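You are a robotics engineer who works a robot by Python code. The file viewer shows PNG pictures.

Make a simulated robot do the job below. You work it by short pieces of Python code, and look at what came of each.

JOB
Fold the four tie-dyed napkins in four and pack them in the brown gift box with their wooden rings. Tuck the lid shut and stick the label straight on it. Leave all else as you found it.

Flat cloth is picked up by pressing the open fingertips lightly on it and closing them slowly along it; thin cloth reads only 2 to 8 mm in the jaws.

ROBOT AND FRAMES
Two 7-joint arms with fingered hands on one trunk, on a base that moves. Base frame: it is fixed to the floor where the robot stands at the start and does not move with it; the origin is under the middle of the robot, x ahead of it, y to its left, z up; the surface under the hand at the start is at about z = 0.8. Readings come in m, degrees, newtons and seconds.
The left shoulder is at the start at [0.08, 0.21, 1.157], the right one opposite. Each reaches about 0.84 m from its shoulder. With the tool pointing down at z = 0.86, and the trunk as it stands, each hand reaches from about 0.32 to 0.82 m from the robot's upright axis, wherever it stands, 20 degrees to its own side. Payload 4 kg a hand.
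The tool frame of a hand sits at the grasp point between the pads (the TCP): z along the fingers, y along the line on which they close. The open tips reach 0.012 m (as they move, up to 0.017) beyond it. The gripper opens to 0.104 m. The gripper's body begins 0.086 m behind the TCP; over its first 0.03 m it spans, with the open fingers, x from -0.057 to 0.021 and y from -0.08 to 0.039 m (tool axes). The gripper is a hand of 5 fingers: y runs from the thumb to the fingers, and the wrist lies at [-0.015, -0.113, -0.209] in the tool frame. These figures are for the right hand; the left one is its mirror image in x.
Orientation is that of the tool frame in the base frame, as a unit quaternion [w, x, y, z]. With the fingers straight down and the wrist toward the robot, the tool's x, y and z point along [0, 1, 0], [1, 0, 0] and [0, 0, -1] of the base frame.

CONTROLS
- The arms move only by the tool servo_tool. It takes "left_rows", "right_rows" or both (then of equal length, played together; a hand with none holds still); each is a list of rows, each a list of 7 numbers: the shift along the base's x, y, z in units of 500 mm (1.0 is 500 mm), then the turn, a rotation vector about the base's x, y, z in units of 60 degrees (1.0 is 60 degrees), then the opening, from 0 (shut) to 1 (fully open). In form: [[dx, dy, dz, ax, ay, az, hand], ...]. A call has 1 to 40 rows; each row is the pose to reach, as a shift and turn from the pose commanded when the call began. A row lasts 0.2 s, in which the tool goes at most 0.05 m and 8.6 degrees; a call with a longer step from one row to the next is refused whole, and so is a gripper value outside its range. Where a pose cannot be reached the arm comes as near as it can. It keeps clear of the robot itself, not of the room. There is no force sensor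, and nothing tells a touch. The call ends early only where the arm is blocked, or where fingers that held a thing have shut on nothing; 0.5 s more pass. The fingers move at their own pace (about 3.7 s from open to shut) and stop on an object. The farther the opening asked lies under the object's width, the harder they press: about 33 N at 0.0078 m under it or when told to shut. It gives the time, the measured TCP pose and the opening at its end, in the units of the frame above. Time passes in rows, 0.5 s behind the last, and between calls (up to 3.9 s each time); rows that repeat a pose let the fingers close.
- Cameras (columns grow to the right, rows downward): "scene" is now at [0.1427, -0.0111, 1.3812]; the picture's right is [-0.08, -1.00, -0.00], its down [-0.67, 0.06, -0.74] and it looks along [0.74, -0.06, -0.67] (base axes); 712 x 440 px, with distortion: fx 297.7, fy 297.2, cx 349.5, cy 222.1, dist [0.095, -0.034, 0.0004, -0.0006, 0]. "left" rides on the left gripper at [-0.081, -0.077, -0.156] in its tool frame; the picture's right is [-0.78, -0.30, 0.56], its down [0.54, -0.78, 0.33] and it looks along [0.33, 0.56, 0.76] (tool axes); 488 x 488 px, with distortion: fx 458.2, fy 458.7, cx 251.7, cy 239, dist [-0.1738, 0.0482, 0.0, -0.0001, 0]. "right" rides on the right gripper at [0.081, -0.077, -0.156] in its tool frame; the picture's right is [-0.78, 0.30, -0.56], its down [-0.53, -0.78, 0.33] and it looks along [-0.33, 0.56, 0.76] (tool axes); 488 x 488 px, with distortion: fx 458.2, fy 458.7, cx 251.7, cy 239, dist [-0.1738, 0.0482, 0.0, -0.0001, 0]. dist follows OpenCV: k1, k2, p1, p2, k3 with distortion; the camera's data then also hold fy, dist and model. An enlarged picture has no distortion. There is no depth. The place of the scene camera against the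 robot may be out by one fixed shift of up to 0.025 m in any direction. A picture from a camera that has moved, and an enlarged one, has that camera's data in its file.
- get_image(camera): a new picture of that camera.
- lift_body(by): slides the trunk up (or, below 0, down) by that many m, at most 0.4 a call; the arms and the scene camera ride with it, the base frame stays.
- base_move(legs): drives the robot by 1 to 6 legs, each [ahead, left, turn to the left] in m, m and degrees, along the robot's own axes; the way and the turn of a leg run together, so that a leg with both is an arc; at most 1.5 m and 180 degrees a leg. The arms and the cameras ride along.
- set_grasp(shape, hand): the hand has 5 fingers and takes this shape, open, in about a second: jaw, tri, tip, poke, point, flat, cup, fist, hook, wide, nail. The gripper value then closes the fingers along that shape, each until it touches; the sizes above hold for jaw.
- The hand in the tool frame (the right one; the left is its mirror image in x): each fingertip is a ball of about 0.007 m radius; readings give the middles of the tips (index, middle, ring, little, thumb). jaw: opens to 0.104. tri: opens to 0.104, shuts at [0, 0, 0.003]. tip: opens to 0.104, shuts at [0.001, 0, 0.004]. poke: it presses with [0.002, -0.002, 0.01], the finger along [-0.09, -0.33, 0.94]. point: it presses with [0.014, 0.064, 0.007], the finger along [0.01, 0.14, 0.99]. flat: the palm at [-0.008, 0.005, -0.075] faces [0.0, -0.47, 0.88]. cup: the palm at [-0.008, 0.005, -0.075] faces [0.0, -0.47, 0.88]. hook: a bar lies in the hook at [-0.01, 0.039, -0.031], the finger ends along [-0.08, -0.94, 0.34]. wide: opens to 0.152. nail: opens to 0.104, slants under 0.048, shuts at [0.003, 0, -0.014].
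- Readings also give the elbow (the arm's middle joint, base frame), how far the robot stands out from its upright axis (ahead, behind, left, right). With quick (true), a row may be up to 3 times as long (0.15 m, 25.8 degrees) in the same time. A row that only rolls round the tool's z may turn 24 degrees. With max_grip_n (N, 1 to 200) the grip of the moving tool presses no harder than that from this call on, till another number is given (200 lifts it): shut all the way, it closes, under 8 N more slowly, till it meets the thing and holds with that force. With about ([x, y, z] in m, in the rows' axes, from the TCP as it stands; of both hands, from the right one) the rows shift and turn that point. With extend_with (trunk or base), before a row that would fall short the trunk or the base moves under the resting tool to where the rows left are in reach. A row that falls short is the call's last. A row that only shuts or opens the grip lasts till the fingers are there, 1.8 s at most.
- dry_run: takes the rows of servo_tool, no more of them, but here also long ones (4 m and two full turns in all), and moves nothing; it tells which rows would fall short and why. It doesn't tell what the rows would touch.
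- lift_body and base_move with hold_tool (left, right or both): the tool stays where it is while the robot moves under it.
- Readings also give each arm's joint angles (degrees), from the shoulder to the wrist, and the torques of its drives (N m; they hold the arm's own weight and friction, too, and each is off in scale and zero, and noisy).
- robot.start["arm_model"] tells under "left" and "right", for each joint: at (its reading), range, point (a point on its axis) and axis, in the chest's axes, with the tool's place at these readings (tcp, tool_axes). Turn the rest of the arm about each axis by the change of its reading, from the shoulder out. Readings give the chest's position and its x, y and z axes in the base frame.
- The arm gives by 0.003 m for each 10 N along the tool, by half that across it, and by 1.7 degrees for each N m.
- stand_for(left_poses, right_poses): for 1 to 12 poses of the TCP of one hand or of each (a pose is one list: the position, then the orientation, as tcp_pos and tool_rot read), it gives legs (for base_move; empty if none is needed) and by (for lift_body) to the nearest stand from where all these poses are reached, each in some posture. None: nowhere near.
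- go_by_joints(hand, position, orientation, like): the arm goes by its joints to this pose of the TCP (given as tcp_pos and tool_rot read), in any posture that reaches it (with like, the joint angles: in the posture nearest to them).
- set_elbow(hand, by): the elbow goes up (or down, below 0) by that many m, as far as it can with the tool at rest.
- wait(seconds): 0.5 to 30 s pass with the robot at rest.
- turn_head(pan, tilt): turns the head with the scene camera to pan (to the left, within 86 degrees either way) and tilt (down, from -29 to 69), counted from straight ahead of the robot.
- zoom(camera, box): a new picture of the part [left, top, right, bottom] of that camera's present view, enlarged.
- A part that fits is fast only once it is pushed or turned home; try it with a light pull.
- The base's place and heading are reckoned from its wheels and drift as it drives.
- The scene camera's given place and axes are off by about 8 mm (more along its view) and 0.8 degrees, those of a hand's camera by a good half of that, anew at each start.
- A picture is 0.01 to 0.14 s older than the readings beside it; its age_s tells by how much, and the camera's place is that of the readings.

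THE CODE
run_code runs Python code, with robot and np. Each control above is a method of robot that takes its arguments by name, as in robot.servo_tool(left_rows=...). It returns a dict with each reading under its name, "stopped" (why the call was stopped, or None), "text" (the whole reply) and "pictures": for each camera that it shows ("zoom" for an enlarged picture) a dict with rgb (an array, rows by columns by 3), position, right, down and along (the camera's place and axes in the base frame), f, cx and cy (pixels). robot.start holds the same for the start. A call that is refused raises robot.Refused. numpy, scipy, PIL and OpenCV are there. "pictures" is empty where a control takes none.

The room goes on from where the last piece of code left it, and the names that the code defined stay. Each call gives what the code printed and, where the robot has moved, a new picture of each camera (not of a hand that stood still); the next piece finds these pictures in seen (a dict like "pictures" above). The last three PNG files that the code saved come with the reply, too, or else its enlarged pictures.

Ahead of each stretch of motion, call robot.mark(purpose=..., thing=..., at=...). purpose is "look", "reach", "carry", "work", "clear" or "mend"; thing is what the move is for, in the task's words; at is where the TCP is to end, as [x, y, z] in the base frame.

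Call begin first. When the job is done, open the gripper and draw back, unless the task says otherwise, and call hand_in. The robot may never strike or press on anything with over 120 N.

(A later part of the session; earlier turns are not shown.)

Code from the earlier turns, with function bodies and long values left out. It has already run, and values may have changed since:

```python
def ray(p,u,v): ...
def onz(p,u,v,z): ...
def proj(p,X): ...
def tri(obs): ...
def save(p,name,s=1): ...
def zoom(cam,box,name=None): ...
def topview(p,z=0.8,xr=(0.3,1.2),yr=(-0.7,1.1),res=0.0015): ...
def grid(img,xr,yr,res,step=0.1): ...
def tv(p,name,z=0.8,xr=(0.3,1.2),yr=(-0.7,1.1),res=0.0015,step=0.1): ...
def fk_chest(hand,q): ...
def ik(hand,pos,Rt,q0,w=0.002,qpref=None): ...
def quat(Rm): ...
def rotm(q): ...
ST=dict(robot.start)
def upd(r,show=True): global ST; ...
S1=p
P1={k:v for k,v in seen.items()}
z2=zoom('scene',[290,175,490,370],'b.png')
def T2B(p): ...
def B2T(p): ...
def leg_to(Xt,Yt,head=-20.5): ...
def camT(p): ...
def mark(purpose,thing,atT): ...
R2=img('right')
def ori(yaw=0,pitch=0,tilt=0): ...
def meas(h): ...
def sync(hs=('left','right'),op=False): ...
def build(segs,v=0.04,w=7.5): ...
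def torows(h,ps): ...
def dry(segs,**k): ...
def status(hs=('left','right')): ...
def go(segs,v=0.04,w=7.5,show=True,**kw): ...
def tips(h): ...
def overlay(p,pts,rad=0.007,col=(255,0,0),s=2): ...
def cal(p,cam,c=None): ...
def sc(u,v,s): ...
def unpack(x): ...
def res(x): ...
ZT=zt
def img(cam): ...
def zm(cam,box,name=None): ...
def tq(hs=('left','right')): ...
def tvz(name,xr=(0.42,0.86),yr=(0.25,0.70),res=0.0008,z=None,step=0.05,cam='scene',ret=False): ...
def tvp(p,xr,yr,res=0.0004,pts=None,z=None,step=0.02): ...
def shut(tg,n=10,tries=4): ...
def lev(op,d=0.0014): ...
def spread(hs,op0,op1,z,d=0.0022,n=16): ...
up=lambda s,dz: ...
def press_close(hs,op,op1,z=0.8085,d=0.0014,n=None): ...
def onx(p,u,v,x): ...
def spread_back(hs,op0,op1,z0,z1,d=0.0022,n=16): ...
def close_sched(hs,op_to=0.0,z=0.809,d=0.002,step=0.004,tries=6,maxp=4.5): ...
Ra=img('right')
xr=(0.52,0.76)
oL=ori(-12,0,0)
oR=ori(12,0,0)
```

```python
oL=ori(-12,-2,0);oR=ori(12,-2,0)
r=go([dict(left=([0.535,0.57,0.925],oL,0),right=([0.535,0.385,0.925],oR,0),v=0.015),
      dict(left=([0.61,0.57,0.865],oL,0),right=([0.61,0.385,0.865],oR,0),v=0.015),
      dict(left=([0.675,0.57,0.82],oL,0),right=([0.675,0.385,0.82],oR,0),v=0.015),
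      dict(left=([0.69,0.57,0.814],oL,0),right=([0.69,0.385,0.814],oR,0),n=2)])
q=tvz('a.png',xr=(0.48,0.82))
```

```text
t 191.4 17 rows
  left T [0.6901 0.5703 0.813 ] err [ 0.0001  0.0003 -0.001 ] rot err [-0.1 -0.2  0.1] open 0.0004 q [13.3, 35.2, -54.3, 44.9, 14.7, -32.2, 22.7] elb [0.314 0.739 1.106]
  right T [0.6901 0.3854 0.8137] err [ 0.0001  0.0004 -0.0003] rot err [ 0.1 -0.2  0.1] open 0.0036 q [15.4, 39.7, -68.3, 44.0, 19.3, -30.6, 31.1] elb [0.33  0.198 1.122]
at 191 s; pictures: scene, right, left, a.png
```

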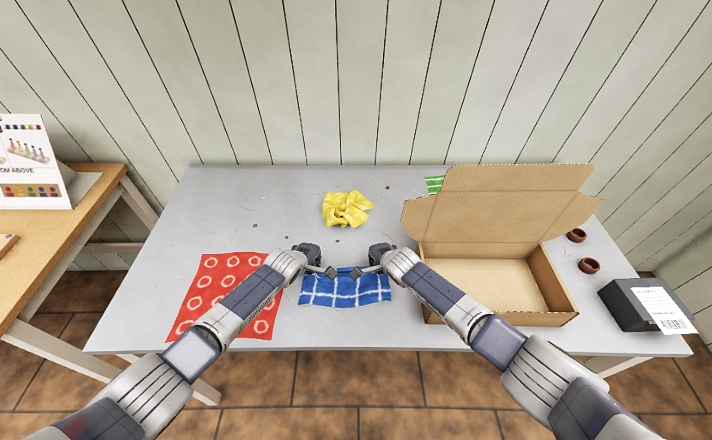

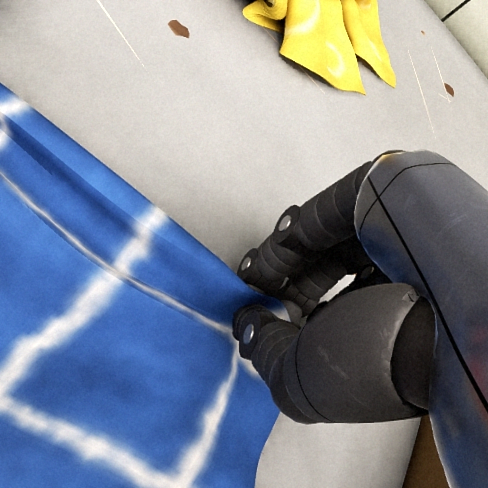

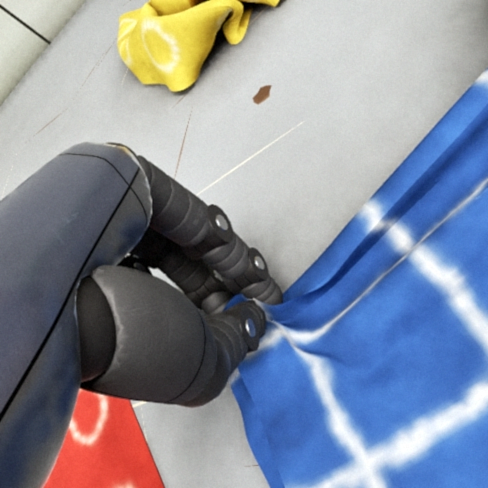

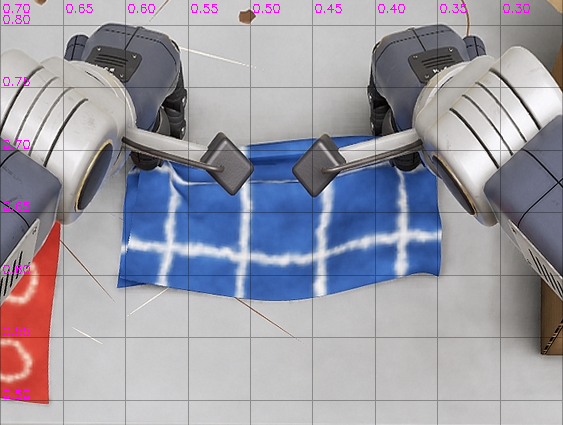

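```python
mark('clear','blue napkin',[0.66,0.38,0.86])
sg=spread_back({'left':([0.698,0.568],-12),'right':([0.698,0.387],12)},0.0,0.05,0.8128,0.8115,d=0.003,n=10)
r=go(sg+[dict(left=([0.655,0.58,0.83],None,0.055),right=([0.655,0.375,0.83],None,0.055),n=2),
         dict(left=([0.60,0.66,0.93],ori(-12,0,0),0.08),right=([0.62,0.36,0.90],ori(35,0,0),0.07),v=0.035)])
q=tvz('a.png',xr=(0.48,0.82))
```

```text
t 195.1 16 rows
  left T [0.5993 0.6607 0.929 ] err [-0.0007  0.0007 -0.001 ] rot err [ 0.2 -0.1  0.1] open 0.0783 q [48.2, 18.3, -57.7, 90.2, 15.8, -62.7, -0.7] elb [0.203 0.76  1.069]
  right T [0.6196 0.3603 0.8992] err [-0.0004  0.0003 -0.0008] rot err [0.3 0.2 0.2] open 0.0703 q [43.7, 40.8, -82.7, 75.1, 44.7, -46.4, -6.2] elb [0.282 0.117 1.129]
at 195 s; pictures: scene, right, left, a.png
```

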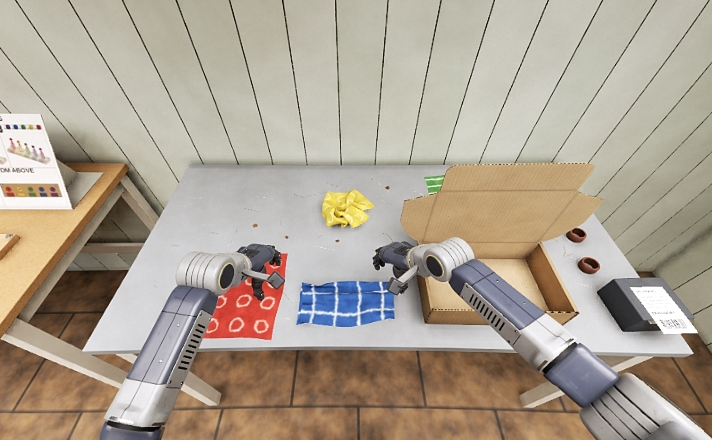

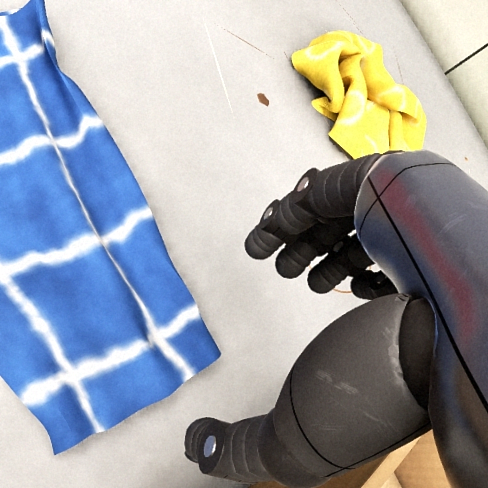

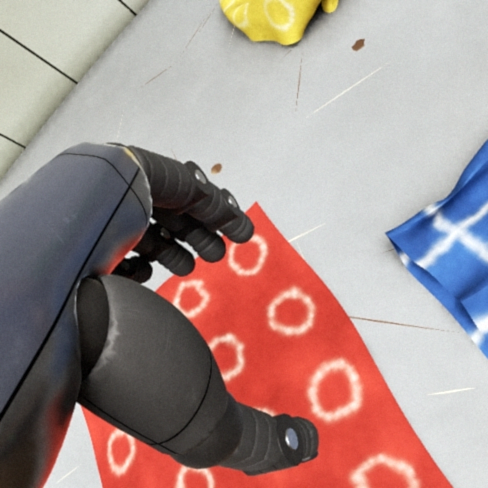

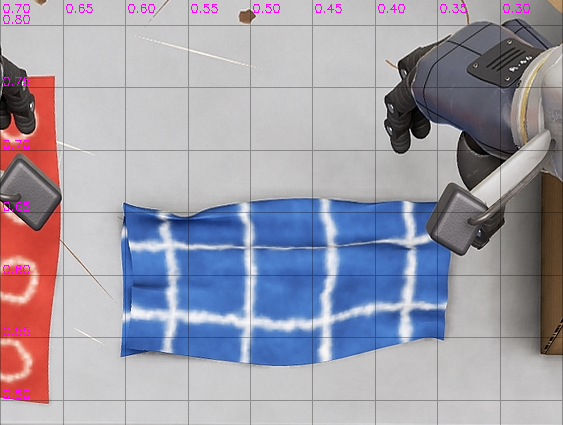

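```python
mark('reach','blue napkin',[0.595,0.473,0.83])
segs=[dict(right=([0.597,0.46,0.87],ori(80,-1.4,0),0.064)),dict(right=([0.595,0.473,0.83],ori(90,-1.4,0),0.064),n=3)]
r=go(segs)
Sb=img('scene')
zb=zm('scene',[400,150,620,340],'a.png')
Ra=img('right'); save(tvp(Ra,(0.5,0.72),(0.36,0.62),pts=tips('right')),'b.png'); print(tips('right'))
```

```text
t 197.6 10 rows
  right T [0.595  0.4736 0.8298] err [ 0.      0.0006 -0.0002] rot err [0.1 0.2 0.1] open 0.064 q [8.8, 47.6, -70.9, 34.8, 93.2, -54.3, -85.4] elb [0.368 0.213 1.15 ]
[[0.5886 0.513  0.8268]
 [0.6056 0.5129 0.8268]
 [0.6229 0.5129 0.8312]
 [0.6367 0.5155 0.8429]
 [0.5947 0.4338 0.8259]]
at 198 s; pictures: scene, right, a.png, b.png
```

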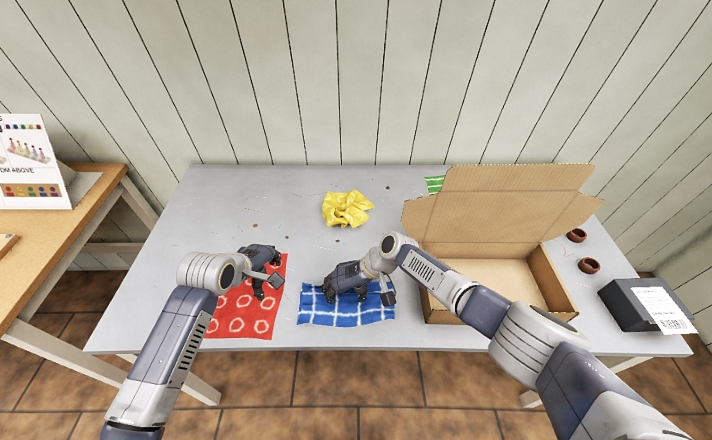

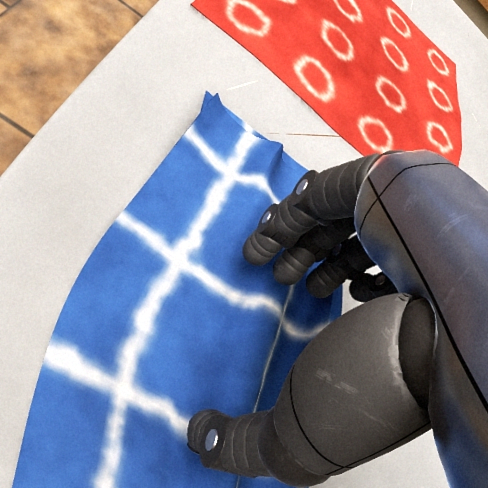

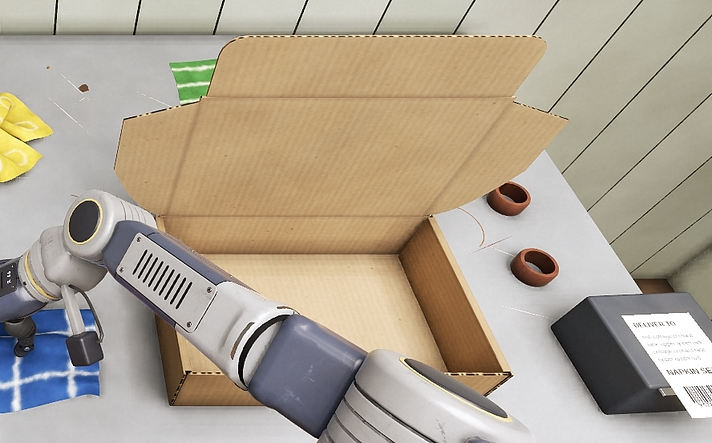

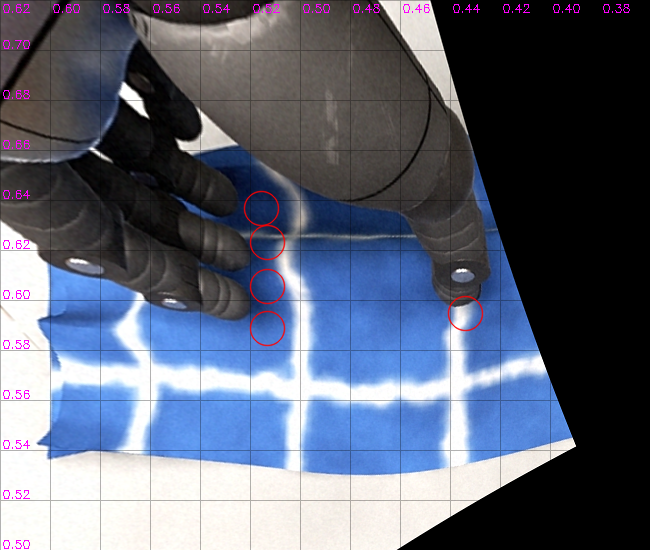

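```python
R2c=cal(R2,'right'); S1c=cal(camT(S1),'scene'); R1c=cal(camT(P1['right']),'right'); z2c=cal(camT(z2),'scene')
print('FLbot',onz(zb,170,405,ZT),onz(R2c,28,322,ZT),onz(z2c,166,355,ZT))
print('FRbot',onz(z2c,442,429,ZT),onz(R1c,77,327,ZT))
for n,obs in dict(FLtop=[(zb,185,373),(R2c,41,305),(z2c,159,317)],FRtop=[(zb,513,374),(z2c,458,394),(R1c,99,309)],BRtop=[(zb,431,215),(z2c,468,243),(R1c,226,193)],
  BLtop=[(zb,159,216),(R2c,142,145),(z2c,217,191)],lidTL=[(zb,201,97),(R2c,251,29),(z2c,217,79)],lidTR=[(zb,514,98),(z2c,493,128),(R1c,344,95)],
  flapL=[(zb,122,119),(z2c,162,89)],flapR=[(zb,569,120),(z2c,556,161)],floorBR=[(zb,398,255),(z2c,448,280),(R1c,193,219)],floorBL=[(R2c,126,186),(z2c,224,231)],
  frontL=[(zb,240,36),(z2c,230,28)],frontR=[(zb,537,36),(z2c,488,67)]).items():
    print(n,*tri(obs))
```

```text
FLbot [0.5376 0.2662 0.8012] [0.5358 0.2661 0.8012] [0.5412 0.2723 0.8012]
FRbot [ 0.5425 -0.065   0.8012] [ 0.5387 -0.07    0.8012]
FLtop [0.5335 0.2686 0.8973] [0.0015, 0.0015, 0.0018]
FRtop [ 0.5353 -0.0668  0.8955] [0.0036, 0.0023, 0.0017]
BRtop [ 0.7321 -0.0617  0.9005] [0.002, 0.0035, 0.0017]
BLtop [0.7301 0.2659 0.8996] [0.0004, 0.0022, 0.0023]
lidTL [0.736  0.2571 1.0896] [0.0007, 0.0035, 0.0027]
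lidTR [ 0.7356 -0.0547  1.091 ] [0.0017, 0.0032, 0.0016]
flapL [0.7389 0.3315 1.0577] [0.0008, 0.0008]
flapR [ 0.7304 -0.1236  1.0659] [0.0025, 0.0025]
floorBR [ 0.7314 -0.057   0.8179] [0.0036, 0.0051, 0.0036]
floorBL [0.7129 0.253  0.8411] [0.0016, 0.0016]
frontL [0.7358 0.2393 1.1678] [0.0001, 0.0001]
frontR [ 0.7347 -0.0313  1.1704] [0.002, 0.002]
at 198 s; pictures: none, as the robot has not moved
```

```python
mark('work','blue napkin',[0.594,0.472,0.809])
r=go([dict(right=([0.594,0.472,0.8092],ori(90,-1.4,0),0.064),n=4)])
r=close_sched({'right':([0.594,0.472],90)},op_to=0.036,z=0.8092,d=0.0019)
Ra=img('right'); save(tvp(Ra,(0.5,0.72),(0.36,0.62),pts=tips('right')),'b.png'); print(tips('right'))
q=tvz('a.png',xr=(0.48,0.76),res=0.0006)
```

```text
t 198.9 4 rows
  right T [0.595  0.4734 0.8132] err [0.001  0.0014 0.004 ] rot err [-0.2 -0.1 -0. ] open 0.064 q [5.3, 47.3, -68.6, 28.9, 94.8, -53.3, -89.6] elb [0.369 0.227 1.149]
  right T [0.5951 0.473  0.811 ] err [0.0011 0.001  0.0018] rot err [ 0.2 -0.1 -0. ] open 0.0264 q [5.5, 46.8, -67.8, 28.5, 95.6, -53.4, -91.4] elb [0.367 0.226 1.147]
[[0.5896 0.4894 0.8088]
 [0.6065 0.4936 0.8085]
 [0.623  0.4913 0.8111]
 [0.6377 0.4925 0.8234]
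 [0.5952 0.4635 0.8103]]
at 201 s; pictures: scene, right, b.png, a.png
```

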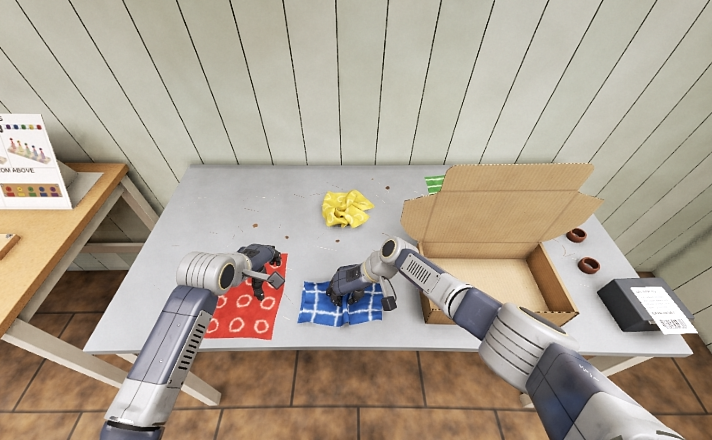

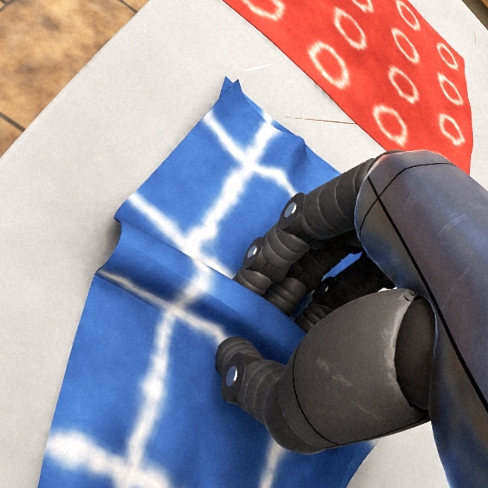

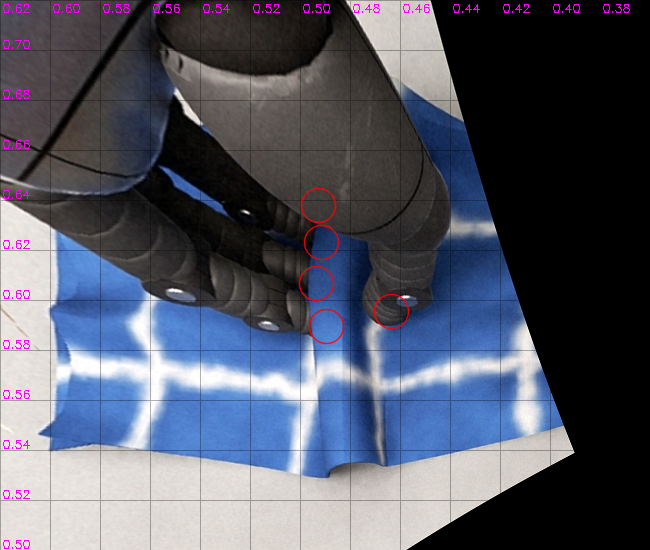

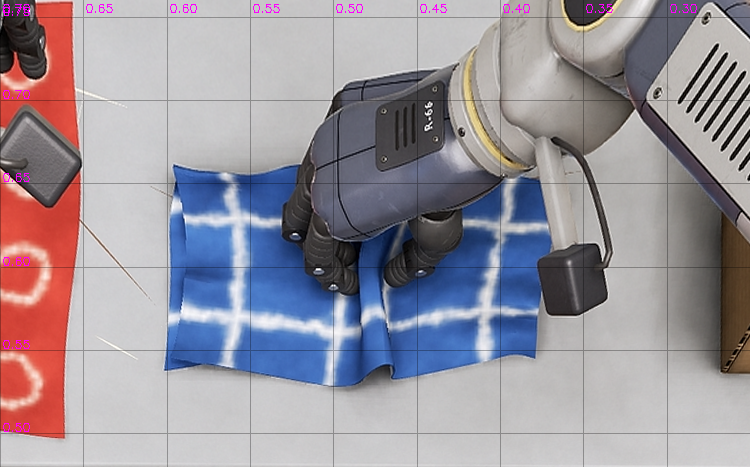

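```python
r=close_sched({'right':([0.594,0.473],90)},z=0.8095,d=0.0019)
print(tips('right'))
o=ori(90,0,0)
segs=[dict(right=([0.594,0.473,0.84],o,0),v=0.015),dict(right=([0.60,0.46,1.0],o,0),v=0.03),dict(right=([0.62,0.21,1.03],o,0)),dict(right=([0.63,0.21,0.93],o,0)),dict(right=([0.63,0.10,0.82],o,0))]
dry(segs)
```

```text
right T [0.5951 0.4736 0.8114] err [0.0011 0.0006 0.0017] rot err [ 0.3  0.3 -0.1] open 0.0078 q [5.3, 46.4, -65.5, 26.6, 98.0, -54.6, -95.1] elb [0.365 0.227 1.145]
[[0.5908 0.487  0.8087]
 [0.6064 0.4844 0.8087]
 [0.6236 0.4812 0.8107]
 [0.6369 0.4809 0.8234]
 [0.5945 0.4711 0.8125]]
23 rows: right hand would fall short: row 21, 22, 23 (row 21: joint 4 at its end (1 is at the shoulder); short by 0.004 m and 0.0 degrees; the last pose is in reach with the trunk moved by -0.15 m; with extend_with the robot looks for a place from which the rows are in reach)
right fingertips at the last pose, as now bent (base frame): [[0.626, -0.114, 0.816], [0.639, -0.121, 0.817], [0.654, -0.131, 0.819], [0.667, -0.135, 0.832], [0.623, -0.129, 0.821]]
at 204 s; pictures: scene, right
```

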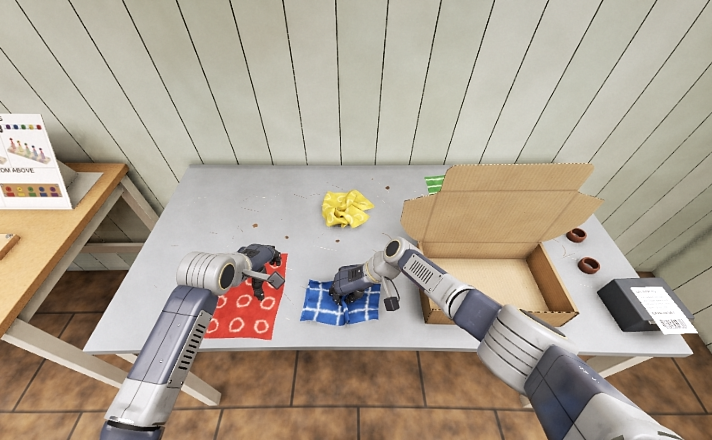

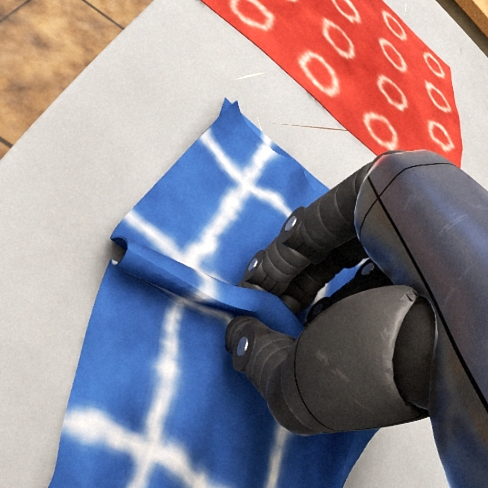

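```python
r=go([dict(right=([0.595,0.473,0.84],o,0),v=0.015),dict(right=([0.60,0.46,0.98],o,0),v=0.028)])
zm('scene',[280,220,420,340],'a.png');
```

```text
t 205.9 9 rows
  right T [0.5998 0.4598 0.9805] err [-0.0002 -0.0002  0.0005] rot err [ 0.1  0.  -0.2] open 0.0074 q [22.5, 59.3, -77.5, 62.9, 88.9, -64.9, -60.4] elb [0.384 0.149 1.2  ]
at 206 s; pictures: scene, right, a.png
```

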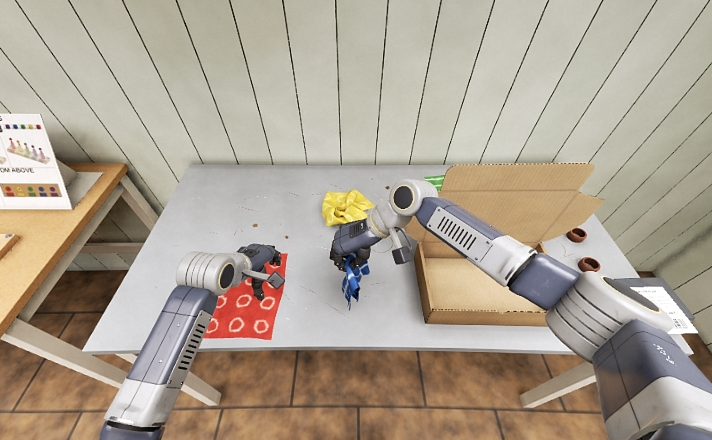

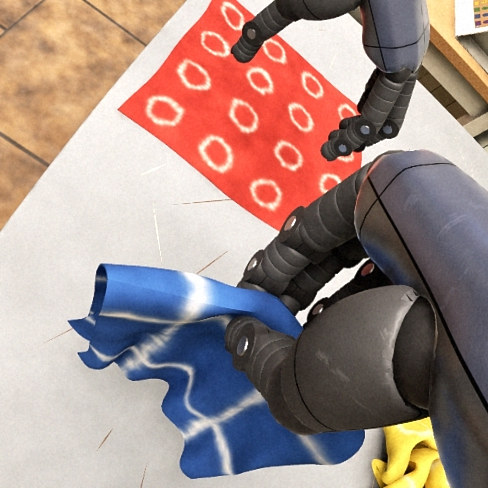

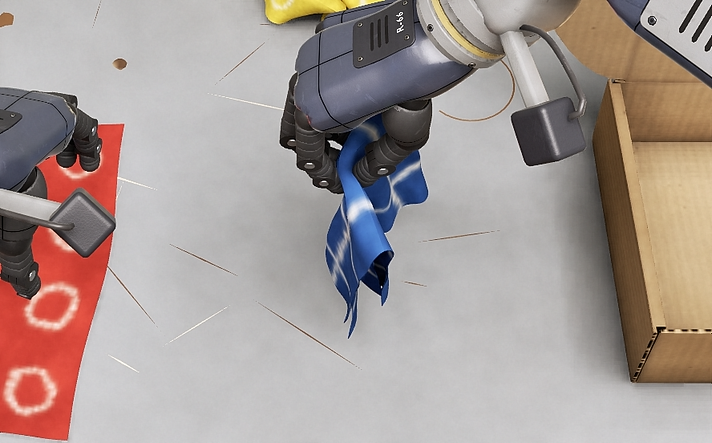

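```python
mark('carry','blue napkin',[0.633,0.10,0.82])
r=go([dict(right=([0.61,0.42,1.03],o,0),v=0.035),dict(right=([0.63,0.205,1.03],o,0),v=0.03)])
r=upd(robot.lift_body(by=-0.1,hold_tool='both'),False); status(); sync()
segs=[dict(right=([0.633,0.203,0.925],o,0),v=0.025),dict(right=([0.633,0.195,0.905],o,0),v=0.012),dict(right=([0.633,0.145,0.857],o,0),v=0.014),dict(right=([0.633,0.10,0.824],o,0),v=0.014)]
dry(segs)
```

```text
t 208.5 10 rows
  right T [0.6301 0.2042 1.0298] err [ 0.0001 -0.0008 -0.0002] rot err [ 0.2  0.  -0.2] open 0.0074 q [43.1, 67.3, -70.1, 48.9, 97.4, -88.0, -89.1] elb [0.342 0.064 1.236]
  left T [0.5993 0.6599 0.9297] err [-0.0007 -0.0001 -0.0003] rot err [ 0.2 -0.1  0.1] open 0.0785 q [44.7, 29.6, -55.3, 101.3, 21.8, -79.6, 7.3] elb [0.245 0.794 0.99 ]
  right T [0.6301 0.2046 1.0303] err [ 0.0001 -0.0004  0.0003] rot err [ 0.1  0.1 -0.2] open 0.0074 q [44.3, 77.0, -67.5, 54.1, 103.1, -94.8, -80.2] elb [0.35  0.049 1.182]
16 rows: right hand would fall short: row 16 (row 16: joint 4 at its end (1 is at the shoulder); short by 0.013 m and 0.0 degrees; the last pose is in reach with the trunk moved by -0.05 m; with extend_with the robot looks for a place from which the rows are in reach)
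right fingertips at the last pose, as now bent (base frame): [[0.629, -0.114, 0.82], [0.642, -0.121, 0.821], [0.656, -0.132, 0.823], [0.67, -0.135, 0.836], [0.626, -0.129, 0.825]]
at 211 s; pictures: scene, right
```

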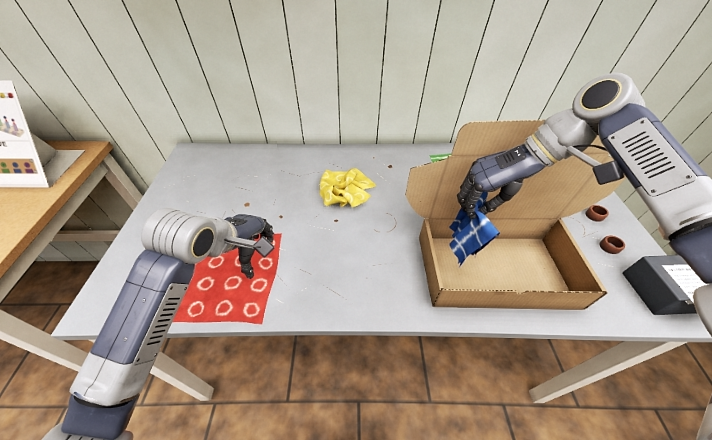

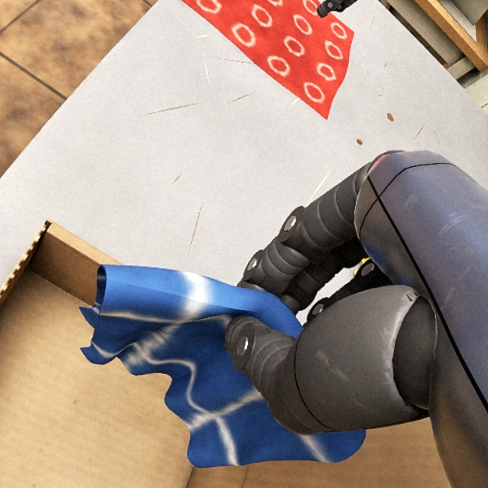

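```python
r=upd(robot.lift_body(by=-0.08,hold_tool='left'),False); status(); sync()
o2=ori(90,2,0)
segs=[dict(right=([0.633,0.205,0.925],o,0),v=0.015),dict(right=([0.633,0.195,0.905],o,0),v=0.012),dict(right=([0.633,0.145,0.857],o2,0),v=0.014),dict(right=([0.633,0.10,0.825],o2,0),v=0.014)]
d=dry(segs)
if 'every row' in d['text']: r=go(segs)
zm('scene',[400,150,620,310],'a.png');
```

```text
left T [0.5992 0.6598 0.93  ] err [-0.0001 -0.      0.0003] rot err [0.2 0.  0. ] open 0.0785 q [39.8, 41.5, -49.5, 105.5, 29.3, -92.0, 13.3] elb [0.295 0.818 0.944]
  right T [0.6304 0.2043 0.9503] err [ 0.0002 -0.0003 -0.08  ] rot err [0. 0. 0.] open 0.0074 q [44.3, 77.2, -67.7, 53.8, 103.3, -94.7, -80.4] elb [0.35  0.049 1.103]
13 rows: every row is in reach
right fingertips at the last pose, as now bent (base frame): [[0.628, -0.114, 0.821], [0.642, -0.121, 0.822], [0.656, -0.132, 0.824], [0.67, -0.134, 0.837], [0.626, -0.129, 0.826]]
t 216.2 13 rows
  right T [0.6332 0.0998 0.8243] err [ 0.0002 -0.0002 -0.0007] rot err [0.2 0.2 0.3] open 0.0074 q [40.6, 71.6, -69.7, 24.5, 97.4, -93.0, -109.8] elb [0.357 0.067 1.076]
at 216 s; pictures: scene, right, a.png
```

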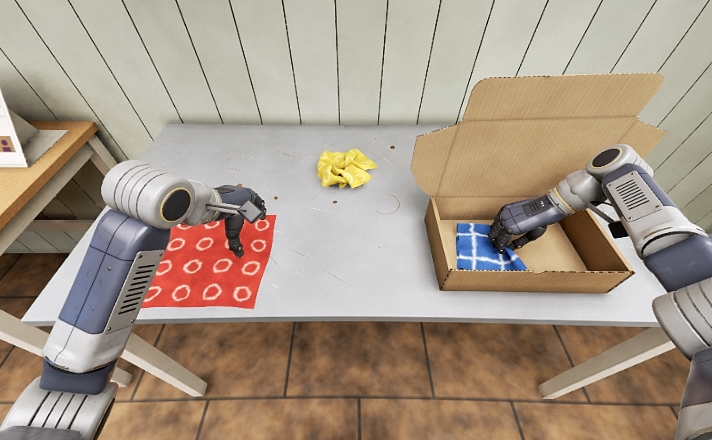

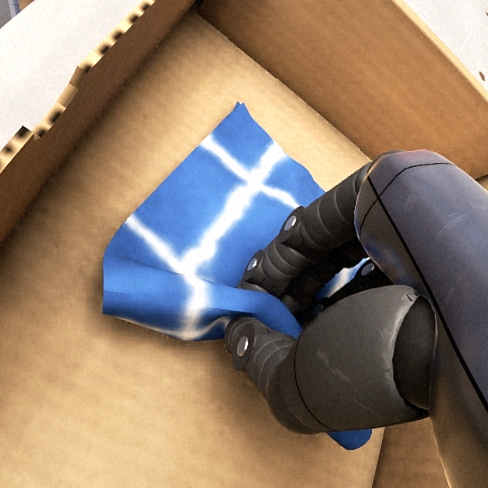

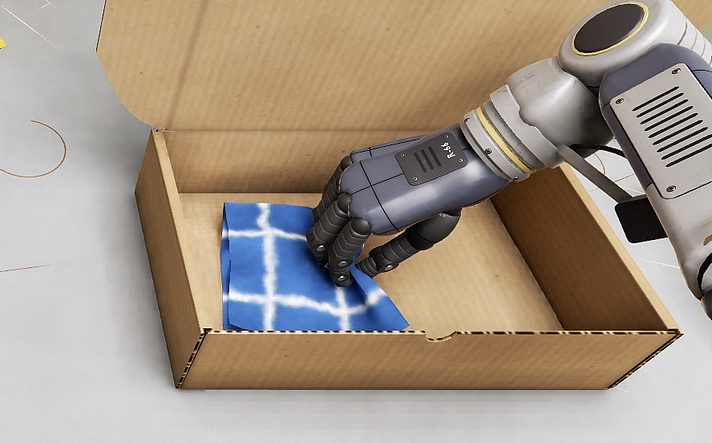

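```python
mark('clear','blue napkin',[0.62,0.15,0.97])
r=go([dict(right=([0.633,0.098,0.8175],o2,0),n=2),dict(right=([0.633,0.108,0.817],o2,0.042),n=9),
      dict(right=([0.633,0.108,0.84],o2,0.046),n=2),dict(right=([0.615,0.15,0.96],ori(70,0,0),0.07),v=0.03)])
zm('scene',[400,150,620,310],'a.png');
Ra=img('right'); save(tvp(Ra,(0.52,0.76),(0.0,0.3),z=0.81,res=0.0005),'b.png')
```

```text
t 220.2 18 rows
  right T [0.6144 0.15   0.9598] err [-0.0006 -0.     -0.0002] rot err [ 0.1 -0.1 -0.1] open 0.0711 q [56.8, 75.1, -66.6, 64.3, 100.0, -88.4, -65.2] elb [0.297 0.015 1.092]
at 220 s; pictures: scene, right, a.png, b.png
```

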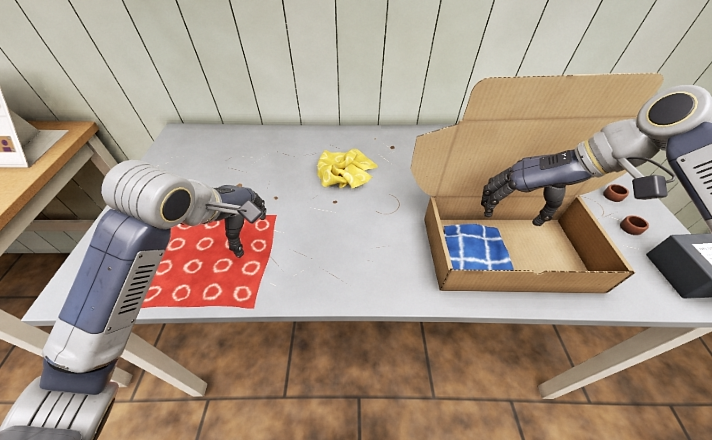

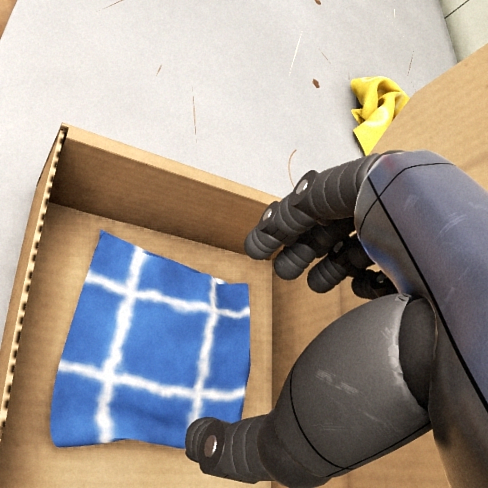

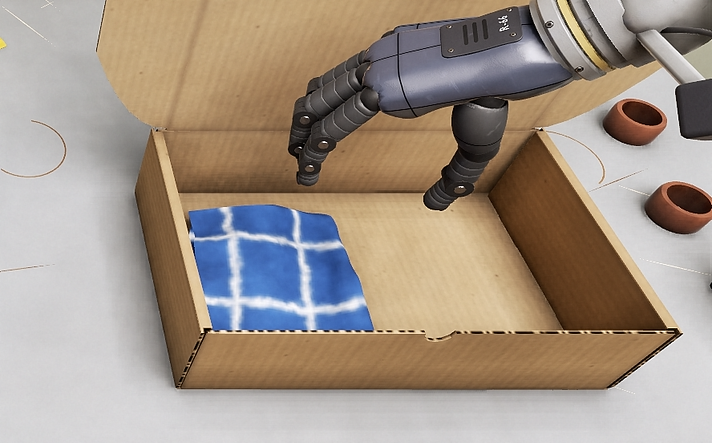

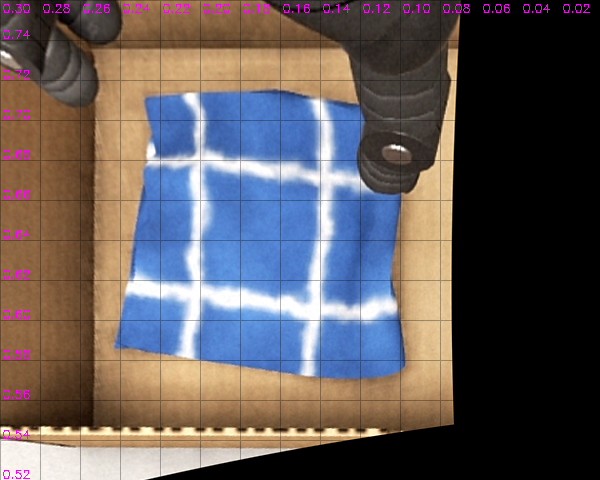

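```python
def base_to(Xt,Yt,head=-20.5,**kw):
    lg=leg_to(Xt,Yt,head)
    if abs(lg[2])<0.3: lg[2]=0.0
    r=upd(robot.base_move(legs=[lg],**kw),False); sync()
    print('base',B2T(ST['robot x, y, heading'][:2]+[0])[:2],ST['robot x, y, heading'][2],r['stopped']); return r
def trunk(by,**kw):
    r=upd(robot.lift_body(by=by,**kw),False); sync(); print('chest z',ST['chest position'][2],r['stopped']); return r
mark('reach','red napkin',[0.63,0.69,0.83])
trunk(0.16); base_to(0.08,0.79)
r=go([dict(left=([0.61,0.93,0.95],ori(-12,-1,0),0.08),right=([0.60,0.62,0.97],ori(20,-1,0),0.08))])
q=tvz('a.png',xr=(0.44,0.92),yr=(0.48,1.05))
```

```text
chest z 1.3373 None
base [0.0788 0.7856] -20.5 None
t 227.2 7 rows
  left T [0.6099 0.9293 0.95  ] err [-0.0001 -0.0007  0.    ] rot err [ 0.   0.2 -0.3] open 0.0785 q [39.1, 24.0, -57.7, 93.6, 14.2, -68.6, 10.5] elb [0.237 1.083 1.058]
  right T [0.5992 0.6206 0.9703] err [-0.0008  0.0006  0.0003] rot err [-0.2 -0.1 -0.2] open 0.0827 q [58.0, 47.2, -88.0, 97.1, 36.0, -59.6, 18.3] elb [0.259 0.382 1.132]
at 227 s; pictures: scene, right, left, a.png
```

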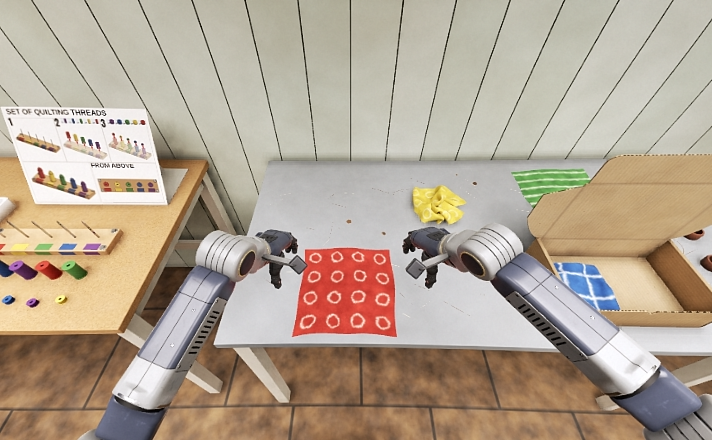

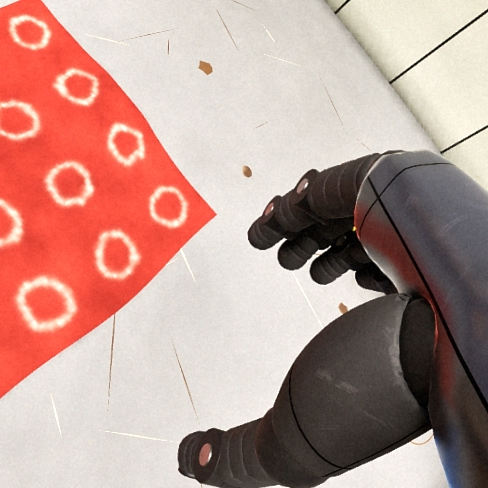

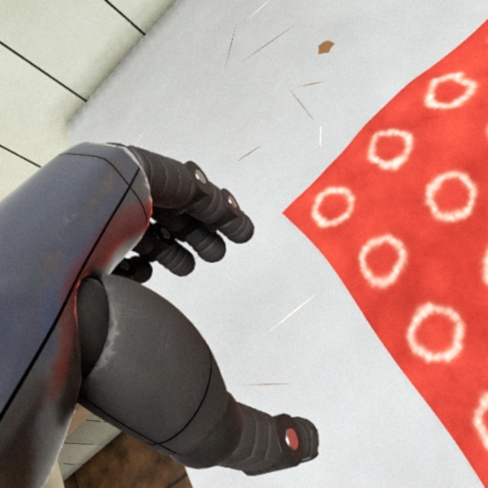

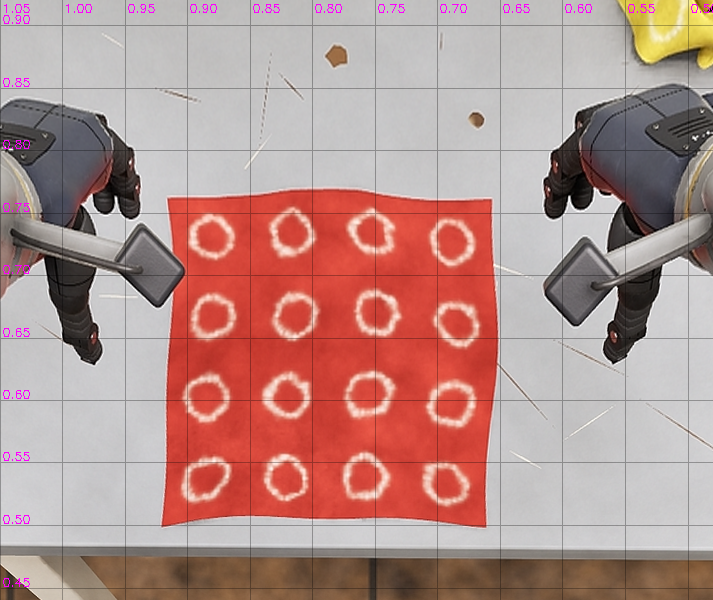

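```python
zm('scene',[490,150,660,260],'c.png')
mark('work','red napkin',[0.629,0.688,0.809])
hs={'left':([0.634,0.880],-11),'right':([0.629,0.688],11)}
hov,prs,cl=press_close(hs,0.072,0.05,z=0.8088,d=0.0019)
r=go([dict(hov,v=0.03),prs])
r=close_sched(hs,op_to=0.05,z=0.8088,d=0.0019)
q=tvz('a.png',xr=(0.44,0.82),yr=(0.56,1.0)); print(tips('left'),tips('right'))
```

```text
t 229.5 10 rows
  left T [0.6341 0.8794 0.8118] err [ 0.0001 -0.0006  0.003 ] rot err [ 0.1 -0.2 -0.2] open 0.0701 q [24.3, 24.6, -58.8, 64.2, 6.0, -42.1, 24.5] elb [0.259 1.062 1.061]
  right T [0.6293 0.6883 0.8123] err [0.0003 0.0003 0.0035] rot err [0.  0.1 0.1] open 0.0712 q [34.2, 34.4, -83.5, 65.6, 12.0, -40.6, 38.8] elb [0.287 0.468 1.089]
  left T [0.6354 0.8794 0.8123] err [ 0.0014 -0.0006  0.0035] rot err [ 0.2  0.2 -0.2] open 0.0515 q [24.2, 24.8, -58.8, 64.3, 6.1, -42.2, 24.5] elb [0.26  1.062 1.061]
  right T [0.6303 0.6883 0.8129] err [0.0013 0.0003 0.0041] rot err [0.  0.5 0.1] open 0.0515 q [34.2, 34.5, -83.4, 65.7, 12.1, -40.7, 38.7] elb [0.287 0.468 1.089]
[[0.6657 0.8668 0.8096]
 [0.6688 0.8842 0.8092]
 [0.6732 0.8999 0.8127]
 [0.6775 0.9138 0.8252]
 [0.6018 0.8864 0.8085]] [[0.6604 0.7009 0.809 ]
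 [0.6634 0.6835 0.8096]
 [0.667  0.6669 0.8126]
 [0.6722 0.6529 0.8261]
 [0.5966 0.6814 0.8094]]
at 232 s; pictures: scene, right, left, c.png, a.png
```

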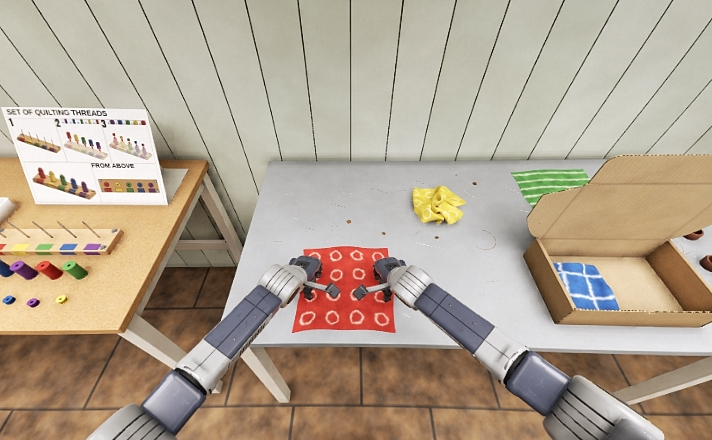

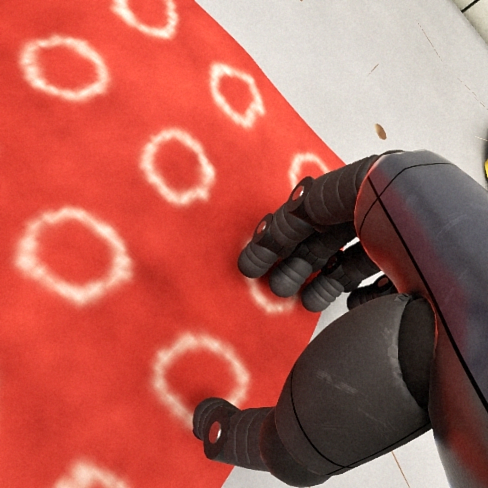

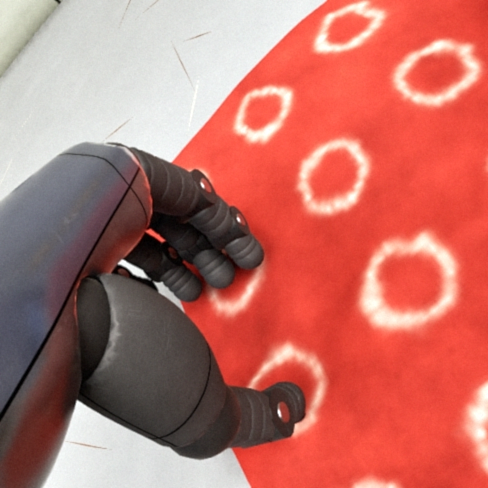

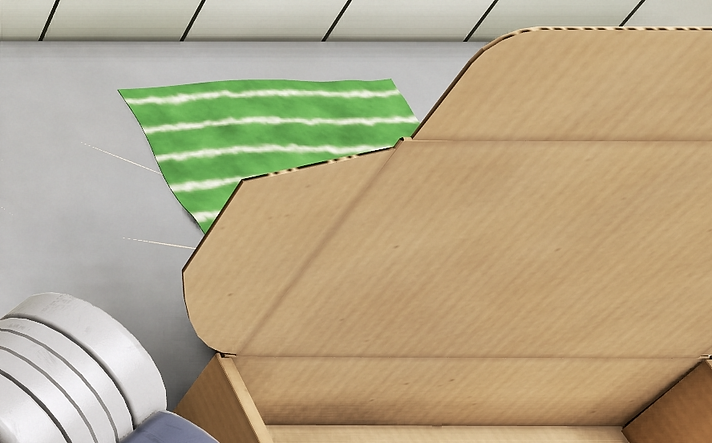

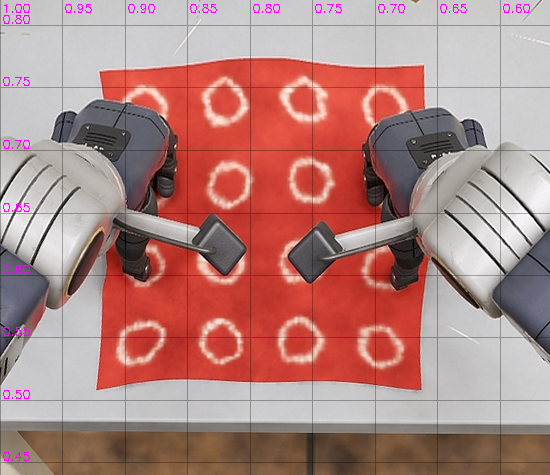

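```python
r=close_sched(hs,op_to=0.034,z=0.8088,d={'left':0.0014,'right':0.0012})
q=tvz('a.png',xr=(0.44,0.82),yr=(0.56,1.0)); print(tips('left'),tips('right'))
```

```text
left T [0.6352 0.8793 0.8122] err [ 0.0012 -0.0007  0.0032] rot err [ 0.1  0.  -0.2] open 0.0346 q [24.3, 24.7, -58.8, 64.3, 5.9, -42.1, 24.6] elb [0.259 1.062 1.06 ]
  right T [0.6297 0.6882 0.8113] err [0.0007 0.0002 0.0023] rot err [-0.  -0.1  0.1] open 0.0264 q [34.5, 34.1, -83.5, 65.7, 11.4, -40.3, 38.9] elb [0.285 0.468 1.088]
[[0.6573 0.8685 0.8097]
 [0.6602 0.8858 0.8089]
 [0.6639 0.9026 0.8127]
 [0.6689 0.9148 0.8247]
 [0.6108 0.8839 0.8089]] [[0.6459 0.6972 0.809 ]
 [0.6525 0.6817 0.8089]
 [0.652  0.6648 0.8124]
 [0.6566 0.6498 0.8243]
 [0.616  0.6866 0.8096]]
at 234 s; pictures: scene, right, left, a.png
```

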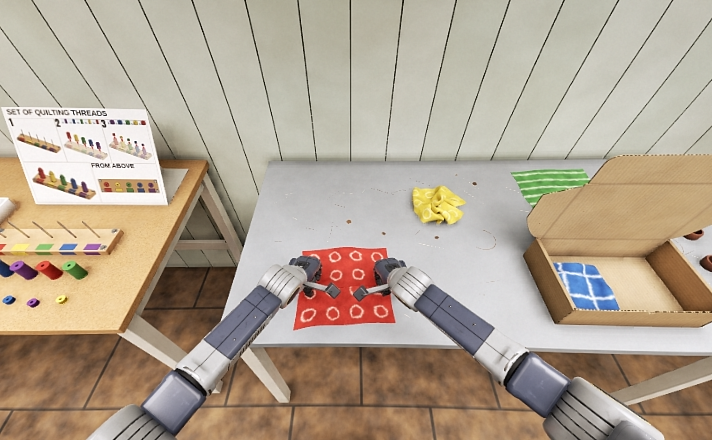

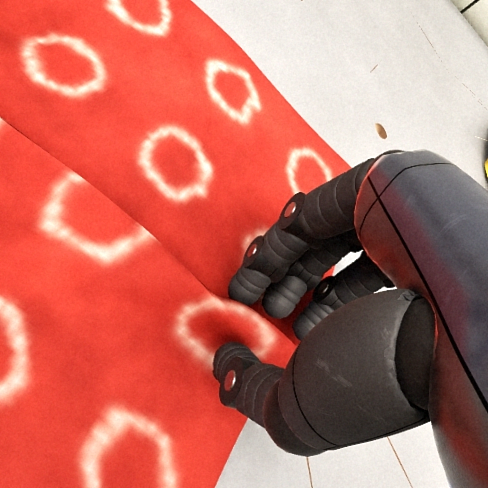

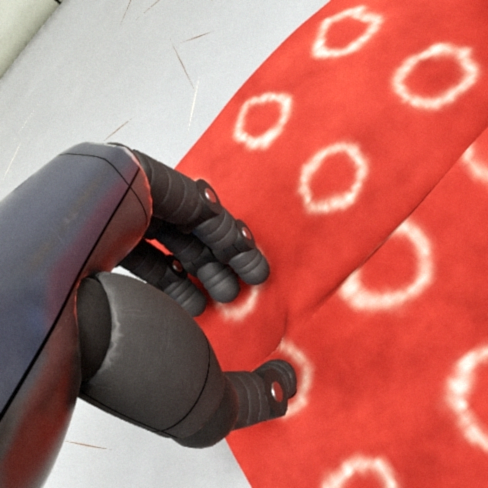

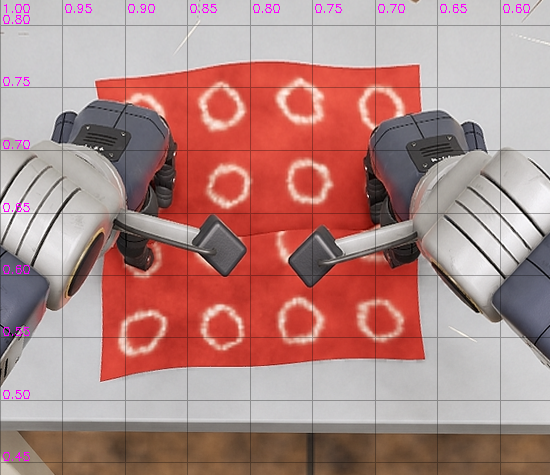

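```python
hs={'left':([0.635,0.880],-11),'right':([0.648,0.690],11)}
r=go([dict(right=([0.631,0.688,0.822],None,0.03),n=1),dict(right=([0.648,0.690,0.822],ori(11,-1.2,0),0.052),n=5),dict(right=([0.648,0.690,0.809],ori(11,-1.2,0),0.052),n=3)])
print(tips('right'))
r=close_sched(hs,z=0.809,d={'left':0.0016,'right':0.0015})
q=tvz('a.png',xr=(0.44,0.82),yr=(0.56,1.0)); print(tips('left'),tips('right'))
```

```text
t 236.1 9 rows
  right T [0.6481 0.69   0.8128] err [ 0.0001 -0.      0.0038] rot err [0.1 0.1 0.1] open 0.0517 q [29.5, 36.9, -80.7, 61.1, 14.8, -39.1, 38.2] elb [0.304 0.475 1.096]
[[0.6792 0.7018 0.8093]
 [0.6821 0.6848 0.8086]
 [0.686  0.6691 0.8131]
 [0.6915 0.6553 0.8246]
 [0.6144 0.6824 0.8088]]
  left T [0.6351 0.879  0.8113] err [ 0.0001 -0.001   0.0021] rot err [-0.3  0.   0.1] open 0.0021 q [25.8, 22.1, -58.6, 65.3, 2.5, -38.4, 25.4] elb [0.247 1.059 1.056]
  right T [0.6474 0.6911 0.8117] err [-0.0006  0.0011  0.0025] rot err [-0.1 -0.2  0.1] open 0.0053 q [31.7, 33.9, -80.6, 62.6, 8.1, -36.4, 40.6] elb [0.289 0.475 1.087]
[[0.6447 0.8701 0.8088]
 [0.6462 0.8881 0.8081]
 [0.6432 0.9045 0.8115]
 [0.6469 0.9195 0.8235]
 [0.6375 0.8786 0.8135]] [[0.6559 0.7003 0.8094]
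 [0.6612 0.683  0.8084]
 [0.6586 0.6654 0.8118]
 [0.6625 0.6505 0.8238]
 [0.6523 0.6904 0.8152]]
at 239 s; pictures: scene, right, left, a.png
```

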